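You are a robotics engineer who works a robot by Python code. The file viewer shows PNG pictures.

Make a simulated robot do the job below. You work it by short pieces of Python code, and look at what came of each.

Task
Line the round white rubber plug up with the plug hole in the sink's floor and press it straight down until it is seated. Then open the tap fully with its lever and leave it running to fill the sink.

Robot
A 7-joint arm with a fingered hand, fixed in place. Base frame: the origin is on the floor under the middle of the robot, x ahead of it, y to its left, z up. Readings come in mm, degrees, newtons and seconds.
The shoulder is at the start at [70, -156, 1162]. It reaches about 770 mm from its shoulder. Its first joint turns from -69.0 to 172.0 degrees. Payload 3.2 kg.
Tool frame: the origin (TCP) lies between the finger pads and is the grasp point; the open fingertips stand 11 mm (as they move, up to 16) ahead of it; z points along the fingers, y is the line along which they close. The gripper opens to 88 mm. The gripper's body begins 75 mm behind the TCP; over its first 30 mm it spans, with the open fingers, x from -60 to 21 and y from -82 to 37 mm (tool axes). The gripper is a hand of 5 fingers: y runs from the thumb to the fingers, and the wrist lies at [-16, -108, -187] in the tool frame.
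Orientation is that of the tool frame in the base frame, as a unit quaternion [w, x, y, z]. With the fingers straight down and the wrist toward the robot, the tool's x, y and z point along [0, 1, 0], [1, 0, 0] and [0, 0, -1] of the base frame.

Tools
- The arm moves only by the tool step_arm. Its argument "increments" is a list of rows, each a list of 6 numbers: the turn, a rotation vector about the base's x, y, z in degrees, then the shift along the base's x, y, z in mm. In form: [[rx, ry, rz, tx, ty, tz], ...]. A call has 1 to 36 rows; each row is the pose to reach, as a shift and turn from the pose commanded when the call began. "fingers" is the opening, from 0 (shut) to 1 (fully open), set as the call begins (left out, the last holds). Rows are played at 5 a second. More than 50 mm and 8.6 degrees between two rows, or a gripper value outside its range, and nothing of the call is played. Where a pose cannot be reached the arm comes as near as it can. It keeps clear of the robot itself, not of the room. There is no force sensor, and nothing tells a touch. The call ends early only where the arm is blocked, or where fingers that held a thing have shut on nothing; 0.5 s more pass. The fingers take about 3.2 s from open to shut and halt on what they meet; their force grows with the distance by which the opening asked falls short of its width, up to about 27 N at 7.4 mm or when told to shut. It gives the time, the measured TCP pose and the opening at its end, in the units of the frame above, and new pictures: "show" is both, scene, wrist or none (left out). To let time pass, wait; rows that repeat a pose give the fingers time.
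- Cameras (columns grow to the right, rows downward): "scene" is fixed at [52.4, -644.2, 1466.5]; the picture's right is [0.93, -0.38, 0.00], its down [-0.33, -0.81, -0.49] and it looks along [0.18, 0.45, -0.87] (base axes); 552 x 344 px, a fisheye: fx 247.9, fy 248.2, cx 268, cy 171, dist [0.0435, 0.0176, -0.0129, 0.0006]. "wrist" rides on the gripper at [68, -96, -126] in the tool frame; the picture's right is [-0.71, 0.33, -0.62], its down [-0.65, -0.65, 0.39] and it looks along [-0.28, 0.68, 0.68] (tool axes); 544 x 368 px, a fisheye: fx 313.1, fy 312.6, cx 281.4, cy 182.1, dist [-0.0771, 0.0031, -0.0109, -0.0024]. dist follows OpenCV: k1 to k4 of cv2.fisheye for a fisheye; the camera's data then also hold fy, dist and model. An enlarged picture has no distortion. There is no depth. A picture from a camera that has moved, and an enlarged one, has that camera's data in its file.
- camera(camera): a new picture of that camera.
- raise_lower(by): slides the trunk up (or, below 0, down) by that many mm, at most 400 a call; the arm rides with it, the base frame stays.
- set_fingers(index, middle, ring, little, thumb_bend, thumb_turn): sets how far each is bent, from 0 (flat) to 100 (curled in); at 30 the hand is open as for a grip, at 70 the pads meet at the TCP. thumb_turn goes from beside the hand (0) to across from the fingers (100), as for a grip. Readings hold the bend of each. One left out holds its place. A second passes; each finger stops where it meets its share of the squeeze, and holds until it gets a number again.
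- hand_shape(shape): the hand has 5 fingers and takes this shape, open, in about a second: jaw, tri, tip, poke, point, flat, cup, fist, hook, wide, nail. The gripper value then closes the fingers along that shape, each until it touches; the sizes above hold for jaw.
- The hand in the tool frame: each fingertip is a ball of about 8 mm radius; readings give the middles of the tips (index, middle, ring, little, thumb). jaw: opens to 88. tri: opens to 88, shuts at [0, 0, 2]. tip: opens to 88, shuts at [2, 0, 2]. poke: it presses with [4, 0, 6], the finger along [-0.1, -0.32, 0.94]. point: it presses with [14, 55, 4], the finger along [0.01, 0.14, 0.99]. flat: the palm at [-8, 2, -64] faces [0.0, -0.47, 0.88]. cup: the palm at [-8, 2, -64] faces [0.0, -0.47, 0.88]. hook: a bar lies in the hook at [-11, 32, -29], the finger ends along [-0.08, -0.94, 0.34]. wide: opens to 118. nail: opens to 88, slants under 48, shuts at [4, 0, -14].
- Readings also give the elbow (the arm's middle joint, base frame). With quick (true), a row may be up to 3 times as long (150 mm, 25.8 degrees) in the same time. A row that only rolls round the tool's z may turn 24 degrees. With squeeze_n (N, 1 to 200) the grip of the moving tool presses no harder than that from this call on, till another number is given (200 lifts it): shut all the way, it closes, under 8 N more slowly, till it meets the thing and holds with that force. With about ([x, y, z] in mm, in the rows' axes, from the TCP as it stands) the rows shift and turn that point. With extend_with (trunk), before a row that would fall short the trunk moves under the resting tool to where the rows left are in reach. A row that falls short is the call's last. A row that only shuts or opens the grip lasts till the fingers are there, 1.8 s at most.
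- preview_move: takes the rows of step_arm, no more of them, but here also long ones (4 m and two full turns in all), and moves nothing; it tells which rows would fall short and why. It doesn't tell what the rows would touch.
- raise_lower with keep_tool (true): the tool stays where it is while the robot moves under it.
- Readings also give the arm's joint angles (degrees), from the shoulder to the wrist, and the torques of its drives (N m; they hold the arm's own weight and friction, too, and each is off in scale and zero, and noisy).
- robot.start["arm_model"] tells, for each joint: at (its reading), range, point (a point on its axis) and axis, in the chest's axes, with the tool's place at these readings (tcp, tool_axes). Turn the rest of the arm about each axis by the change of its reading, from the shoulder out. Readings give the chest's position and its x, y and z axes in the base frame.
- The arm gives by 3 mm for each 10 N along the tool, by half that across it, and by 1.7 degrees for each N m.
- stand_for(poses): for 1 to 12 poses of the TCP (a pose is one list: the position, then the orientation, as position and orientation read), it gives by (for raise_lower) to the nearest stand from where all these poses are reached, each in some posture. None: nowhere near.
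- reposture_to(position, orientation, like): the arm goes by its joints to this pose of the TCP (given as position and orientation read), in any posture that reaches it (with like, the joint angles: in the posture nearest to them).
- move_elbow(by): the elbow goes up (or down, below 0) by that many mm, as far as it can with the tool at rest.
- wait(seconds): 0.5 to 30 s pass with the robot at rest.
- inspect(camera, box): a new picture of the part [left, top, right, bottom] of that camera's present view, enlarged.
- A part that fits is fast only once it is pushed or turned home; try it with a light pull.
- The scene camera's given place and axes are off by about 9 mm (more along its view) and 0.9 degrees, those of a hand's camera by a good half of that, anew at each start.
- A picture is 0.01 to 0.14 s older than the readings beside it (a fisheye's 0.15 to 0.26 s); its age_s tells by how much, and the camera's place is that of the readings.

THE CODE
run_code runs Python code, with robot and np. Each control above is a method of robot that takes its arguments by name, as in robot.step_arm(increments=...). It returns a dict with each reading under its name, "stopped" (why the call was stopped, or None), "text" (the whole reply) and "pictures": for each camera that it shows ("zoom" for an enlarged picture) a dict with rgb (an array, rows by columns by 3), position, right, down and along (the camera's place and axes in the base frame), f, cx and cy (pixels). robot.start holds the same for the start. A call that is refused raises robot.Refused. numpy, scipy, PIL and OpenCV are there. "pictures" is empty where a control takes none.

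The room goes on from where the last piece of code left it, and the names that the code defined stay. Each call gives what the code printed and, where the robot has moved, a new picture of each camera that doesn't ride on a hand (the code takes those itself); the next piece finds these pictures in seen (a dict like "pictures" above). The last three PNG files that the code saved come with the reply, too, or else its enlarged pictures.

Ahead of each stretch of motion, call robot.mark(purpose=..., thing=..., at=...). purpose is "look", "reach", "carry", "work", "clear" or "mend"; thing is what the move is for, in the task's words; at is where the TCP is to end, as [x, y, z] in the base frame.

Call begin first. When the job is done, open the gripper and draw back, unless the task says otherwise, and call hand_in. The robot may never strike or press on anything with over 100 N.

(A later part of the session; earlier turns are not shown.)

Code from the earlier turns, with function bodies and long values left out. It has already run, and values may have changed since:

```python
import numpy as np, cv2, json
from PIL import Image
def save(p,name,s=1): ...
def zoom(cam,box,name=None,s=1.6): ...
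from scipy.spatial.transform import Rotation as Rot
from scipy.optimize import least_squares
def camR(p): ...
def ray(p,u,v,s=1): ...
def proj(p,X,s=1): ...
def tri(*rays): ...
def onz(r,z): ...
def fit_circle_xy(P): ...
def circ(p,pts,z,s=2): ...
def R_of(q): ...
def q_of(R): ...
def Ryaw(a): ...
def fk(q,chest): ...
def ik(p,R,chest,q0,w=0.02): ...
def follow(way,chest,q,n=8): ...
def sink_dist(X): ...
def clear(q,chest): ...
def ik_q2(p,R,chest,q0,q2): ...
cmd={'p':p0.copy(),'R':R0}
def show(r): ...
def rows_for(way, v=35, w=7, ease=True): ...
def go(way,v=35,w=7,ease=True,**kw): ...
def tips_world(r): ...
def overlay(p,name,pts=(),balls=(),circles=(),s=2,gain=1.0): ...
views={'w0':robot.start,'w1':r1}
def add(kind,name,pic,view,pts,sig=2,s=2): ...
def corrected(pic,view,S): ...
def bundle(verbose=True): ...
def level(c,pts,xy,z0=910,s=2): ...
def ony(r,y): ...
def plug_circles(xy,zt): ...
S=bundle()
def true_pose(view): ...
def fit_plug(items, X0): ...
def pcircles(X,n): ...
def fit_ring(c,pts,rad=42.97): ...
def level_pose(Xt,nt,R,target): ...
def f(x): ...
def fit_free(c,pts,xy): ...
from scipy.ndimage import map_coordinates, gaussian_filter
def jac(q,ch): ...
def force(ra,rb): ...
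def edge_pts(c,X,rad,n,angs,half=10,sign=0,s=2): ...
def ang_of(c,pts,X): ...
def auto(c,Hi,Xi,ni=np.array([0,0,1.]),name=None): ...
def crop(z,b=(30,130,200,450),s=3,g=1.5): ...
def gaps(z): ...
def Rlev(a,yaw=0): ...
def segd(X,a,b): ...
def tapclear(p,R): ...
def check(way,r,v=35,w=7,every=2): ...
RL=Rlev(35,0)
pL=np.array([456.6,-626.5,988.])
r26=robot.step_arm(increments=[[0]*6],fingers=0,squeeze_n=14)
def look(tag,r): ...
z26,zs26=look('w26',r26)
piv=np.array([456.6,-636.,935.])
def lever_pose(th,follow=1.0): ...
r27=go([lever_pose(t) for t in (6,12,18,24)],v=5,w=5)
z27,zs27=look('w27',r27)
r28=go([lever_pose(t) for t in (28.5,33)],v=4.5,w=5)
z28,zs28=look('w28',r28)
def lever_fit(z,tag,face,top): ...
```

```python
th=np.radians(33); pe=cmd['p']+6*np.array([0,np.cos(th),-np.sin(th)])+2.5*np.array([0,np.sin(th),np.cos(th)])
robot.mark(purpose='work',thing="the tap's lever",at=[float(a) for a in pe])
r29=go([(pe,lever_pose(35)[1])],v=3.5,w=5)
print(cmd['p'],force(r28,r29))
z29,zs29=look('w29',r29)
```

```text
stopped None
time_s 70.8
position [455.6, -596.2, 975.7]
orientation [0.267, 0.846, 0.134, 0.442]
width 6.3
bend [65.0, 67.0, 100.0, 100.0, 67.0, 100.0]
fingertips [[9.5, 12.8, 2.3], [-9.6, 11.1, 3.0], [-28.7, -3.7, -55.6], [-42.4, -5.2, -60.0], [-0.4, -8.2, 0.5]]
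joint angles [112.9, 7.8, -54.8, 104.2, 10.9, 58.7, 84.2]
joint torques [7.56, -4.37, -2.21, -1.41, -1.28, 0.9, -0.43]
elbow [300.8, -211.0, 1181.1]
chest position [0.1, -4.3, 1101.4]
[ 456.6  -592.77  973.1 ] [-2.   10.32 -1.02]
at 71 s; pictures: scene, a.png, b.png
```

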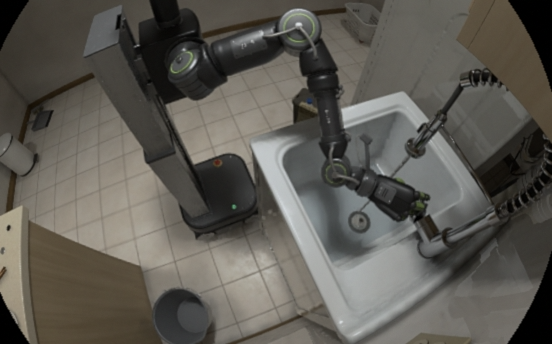

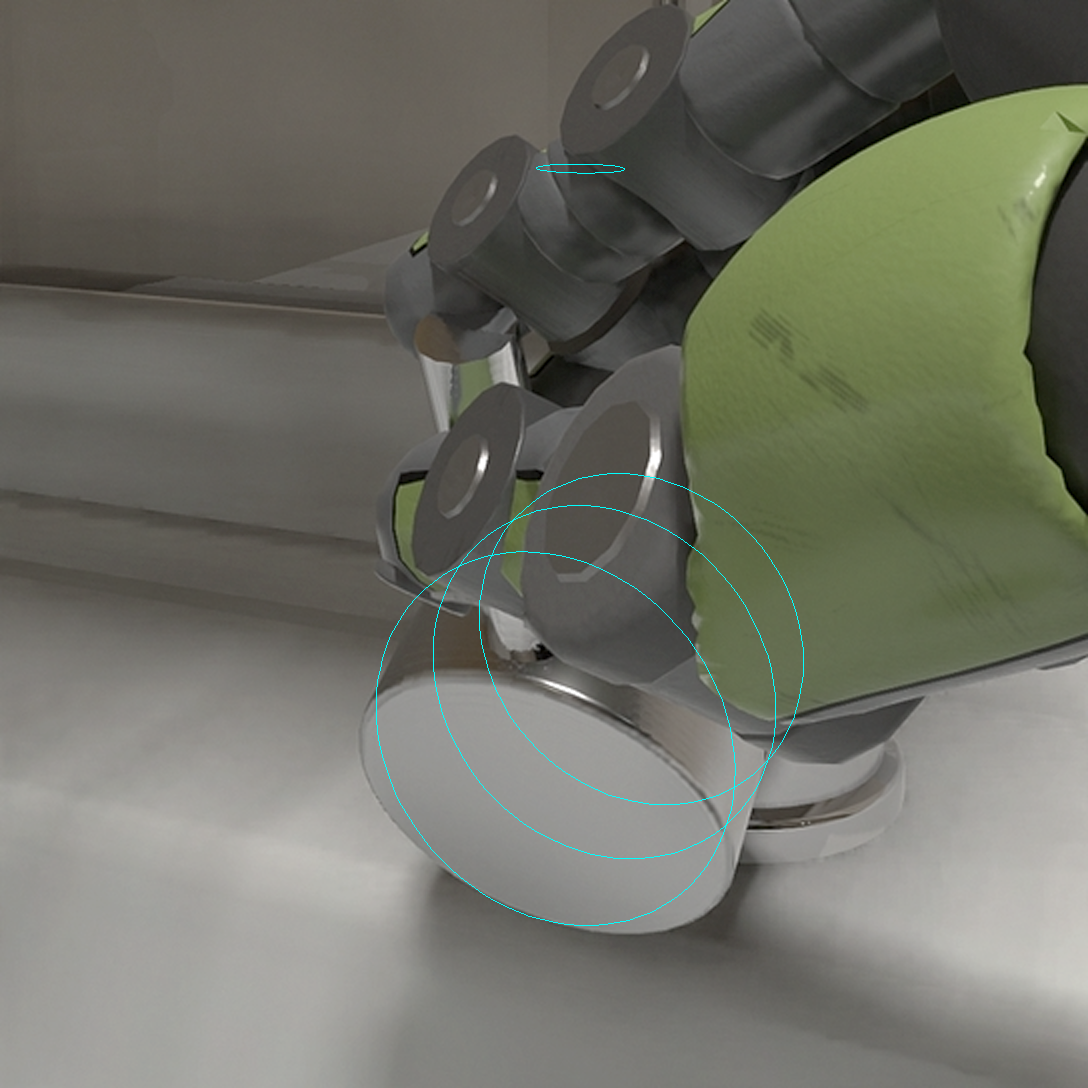

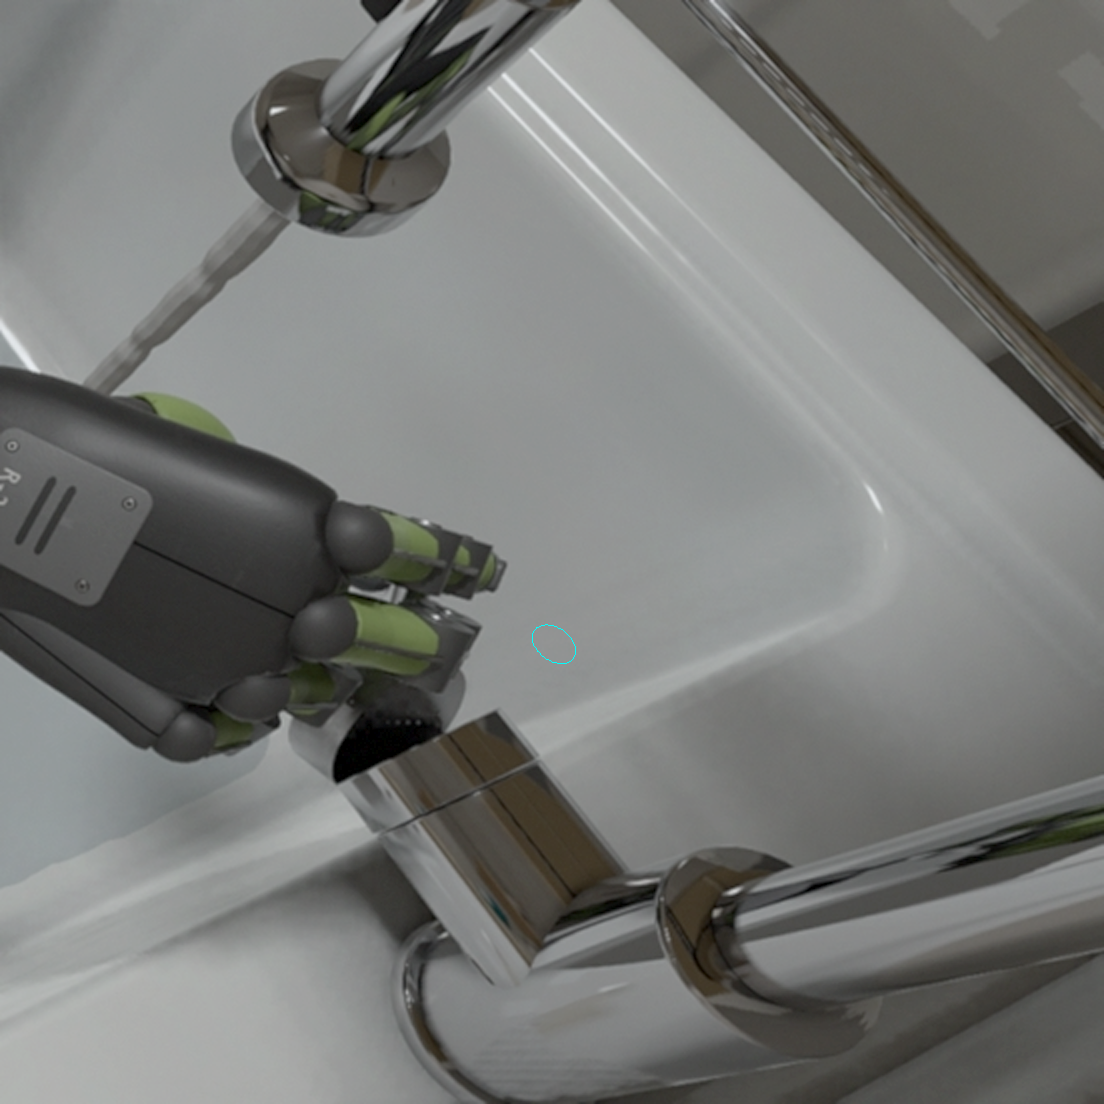

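```python
Rr=cmd['R']; b=cmd['p'].copy(); back=-Rr.apply([0,0,1])
offs=[np.zeros(3)]*5+[back*3,back*10,back*24,back*44,back*68+[0,-2,3],back*92+[0,-6,8],back*110+[0,-10,12],back*118+[0,-12,14]]
print(tapclear(b+offs[-1],Rr),b+offs[-1])
robot.mark(purpose='clear',thing="the tap's lever",at=[float(a) for a in b+offs[-1]])
r30=robot.step_arm(increments=[[0,0,0,*map(float,o)] for o in offs],fingers=0.55); show(r30); cmd['p']=b+offs[-1]; views['w30']=r30
zs30=zoom('scene',[385,135,470,250]); overlay(zs30,'b.png',gain=1.4)
zs30b=zoom('scene',[290,150,430,280]); overlay(zs30b,'c.png',gain=1.2)
Image.fromarray(np.hstack([crop(z,(120,290,290,440),3,1.6) for z in (zs28,zs29,zs30)])).save('a.png')
```

```text
{'head': 83, 'wand': 96, 'stay': 108, 'body': 128, 'col': 122, 'hub': 124, 'sink': 90} [ 359.94 -565.95 1042.55]
stopped None
time_s 75.2
position [358.3, -565.8, 1043.4]
orientation [0.267, 0.845, 0.139, 0.442]
width 51.9
bend [50.0, 48.0, 95.0, 96.0, 47.0, 100.0]
fingertips [[9.4, 30.9, 2.2], [-8.7, 32.7, 2.1], [-28.7, -4.1, -46.9], [-41.8, -7.0, -53.0], [0.4, -32.4, 1.4]]
joint angles [124.1, 1.3, -68.0, 127.6, -5.0, 70.7, 93.7]
joint torques [7.68, -3.24, -6.19, -3.27, 1.16, 0.61, 0.01]
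elbow [281.5, -187.3, 1233.8]
chest position [0.7, -1.7, 1103.2]
at 75 s; pictures: scene, b.png, c.png, a.png
```

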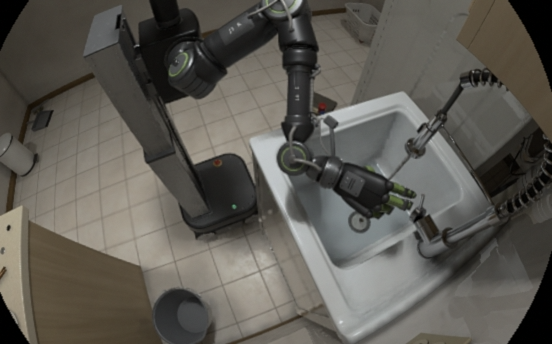

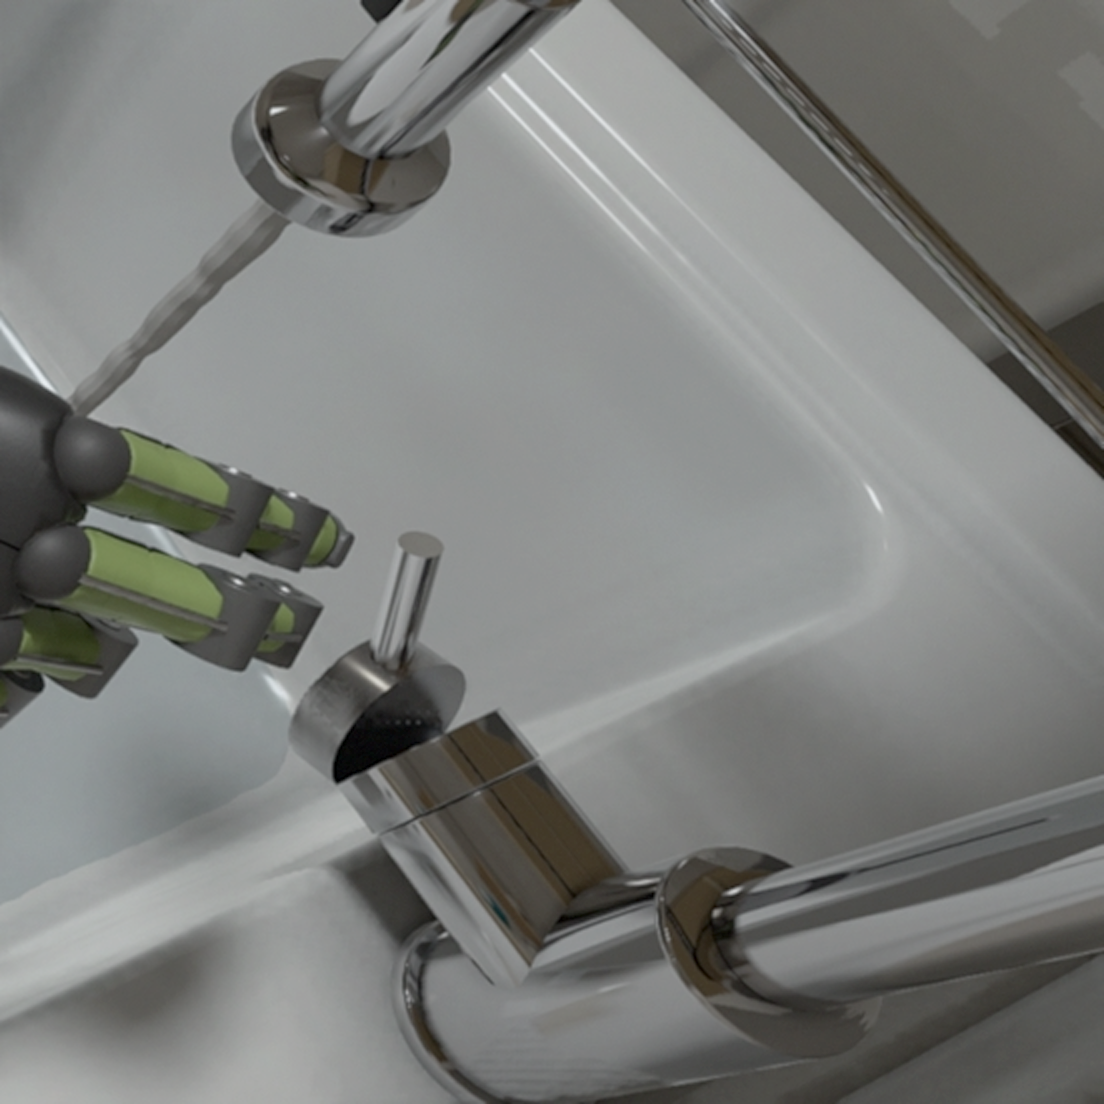

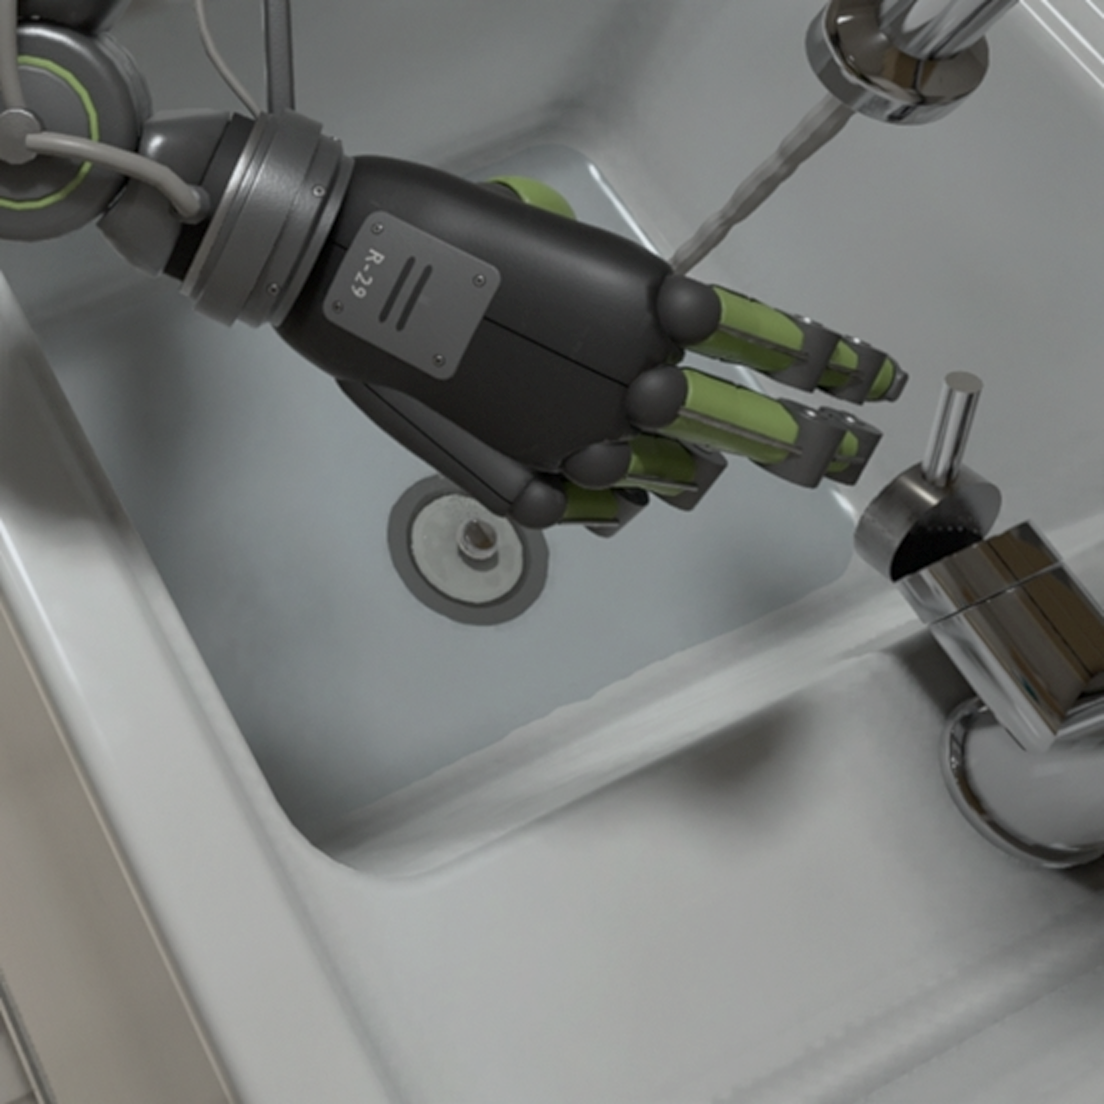

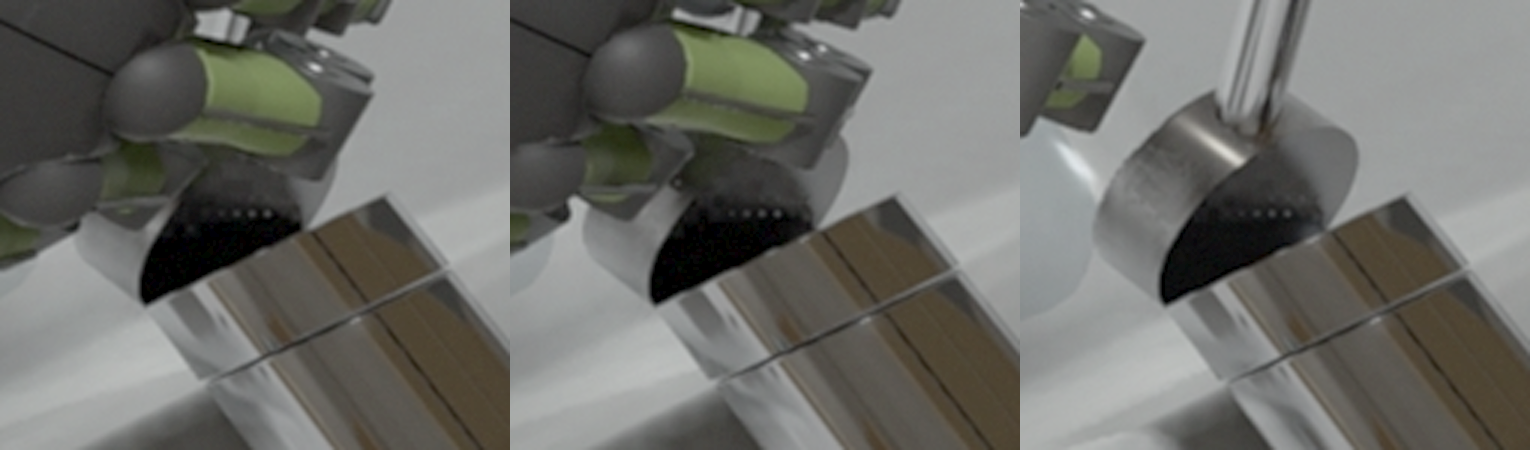

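```python
r=robot.wait(seconds=6); print(r['time_s'])
zs31b=zoom('scene',[290,150,430,280])
Image.fromarray(np.hstack([crop(z,(100,170,510,460),2,1.2) for z in (zs30b,zs31b)])).save('a.png')
for z in (zs30b,zs31b):
    im=gaussian_filter(np.asarray(z['rgb']).astype(float),(2,2,0)); print('water pixels',int(((im[...,2]-im[...,0])[270:440,60:430]>7).sum()))
w31=robot.camera(camera='wrist')['pictures']['wrist']; save(w31,'b.png',2)
```

```text
81.2
water pixels 16476
water pixels 18747
at 81 s; pictures: scene, a.png, b.png
```

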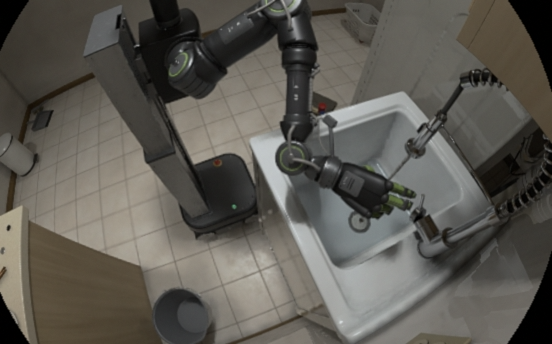

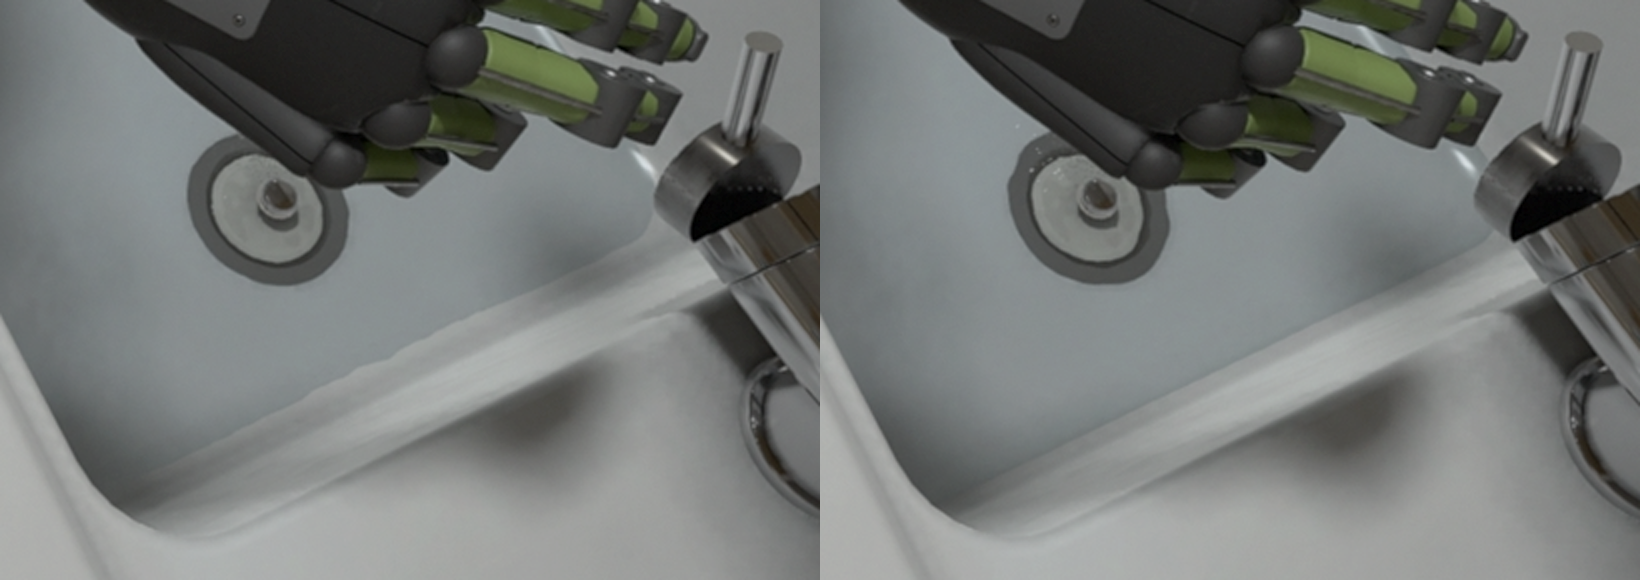

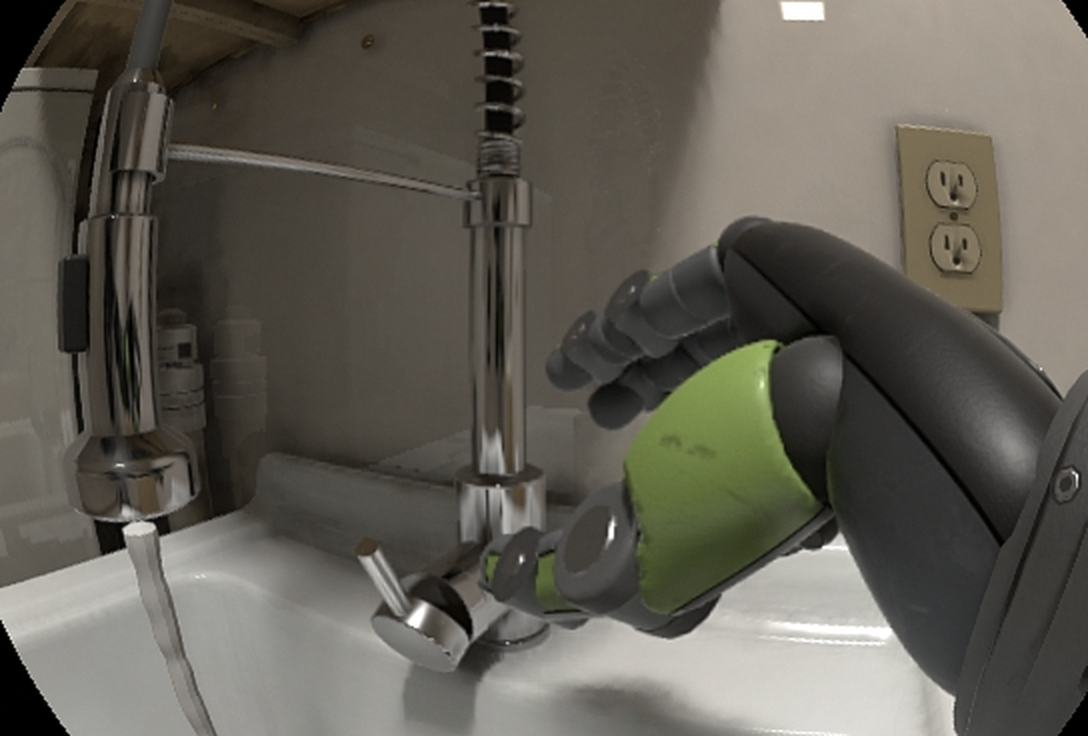

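Request:
hand_in()

```text
Handed in.
```

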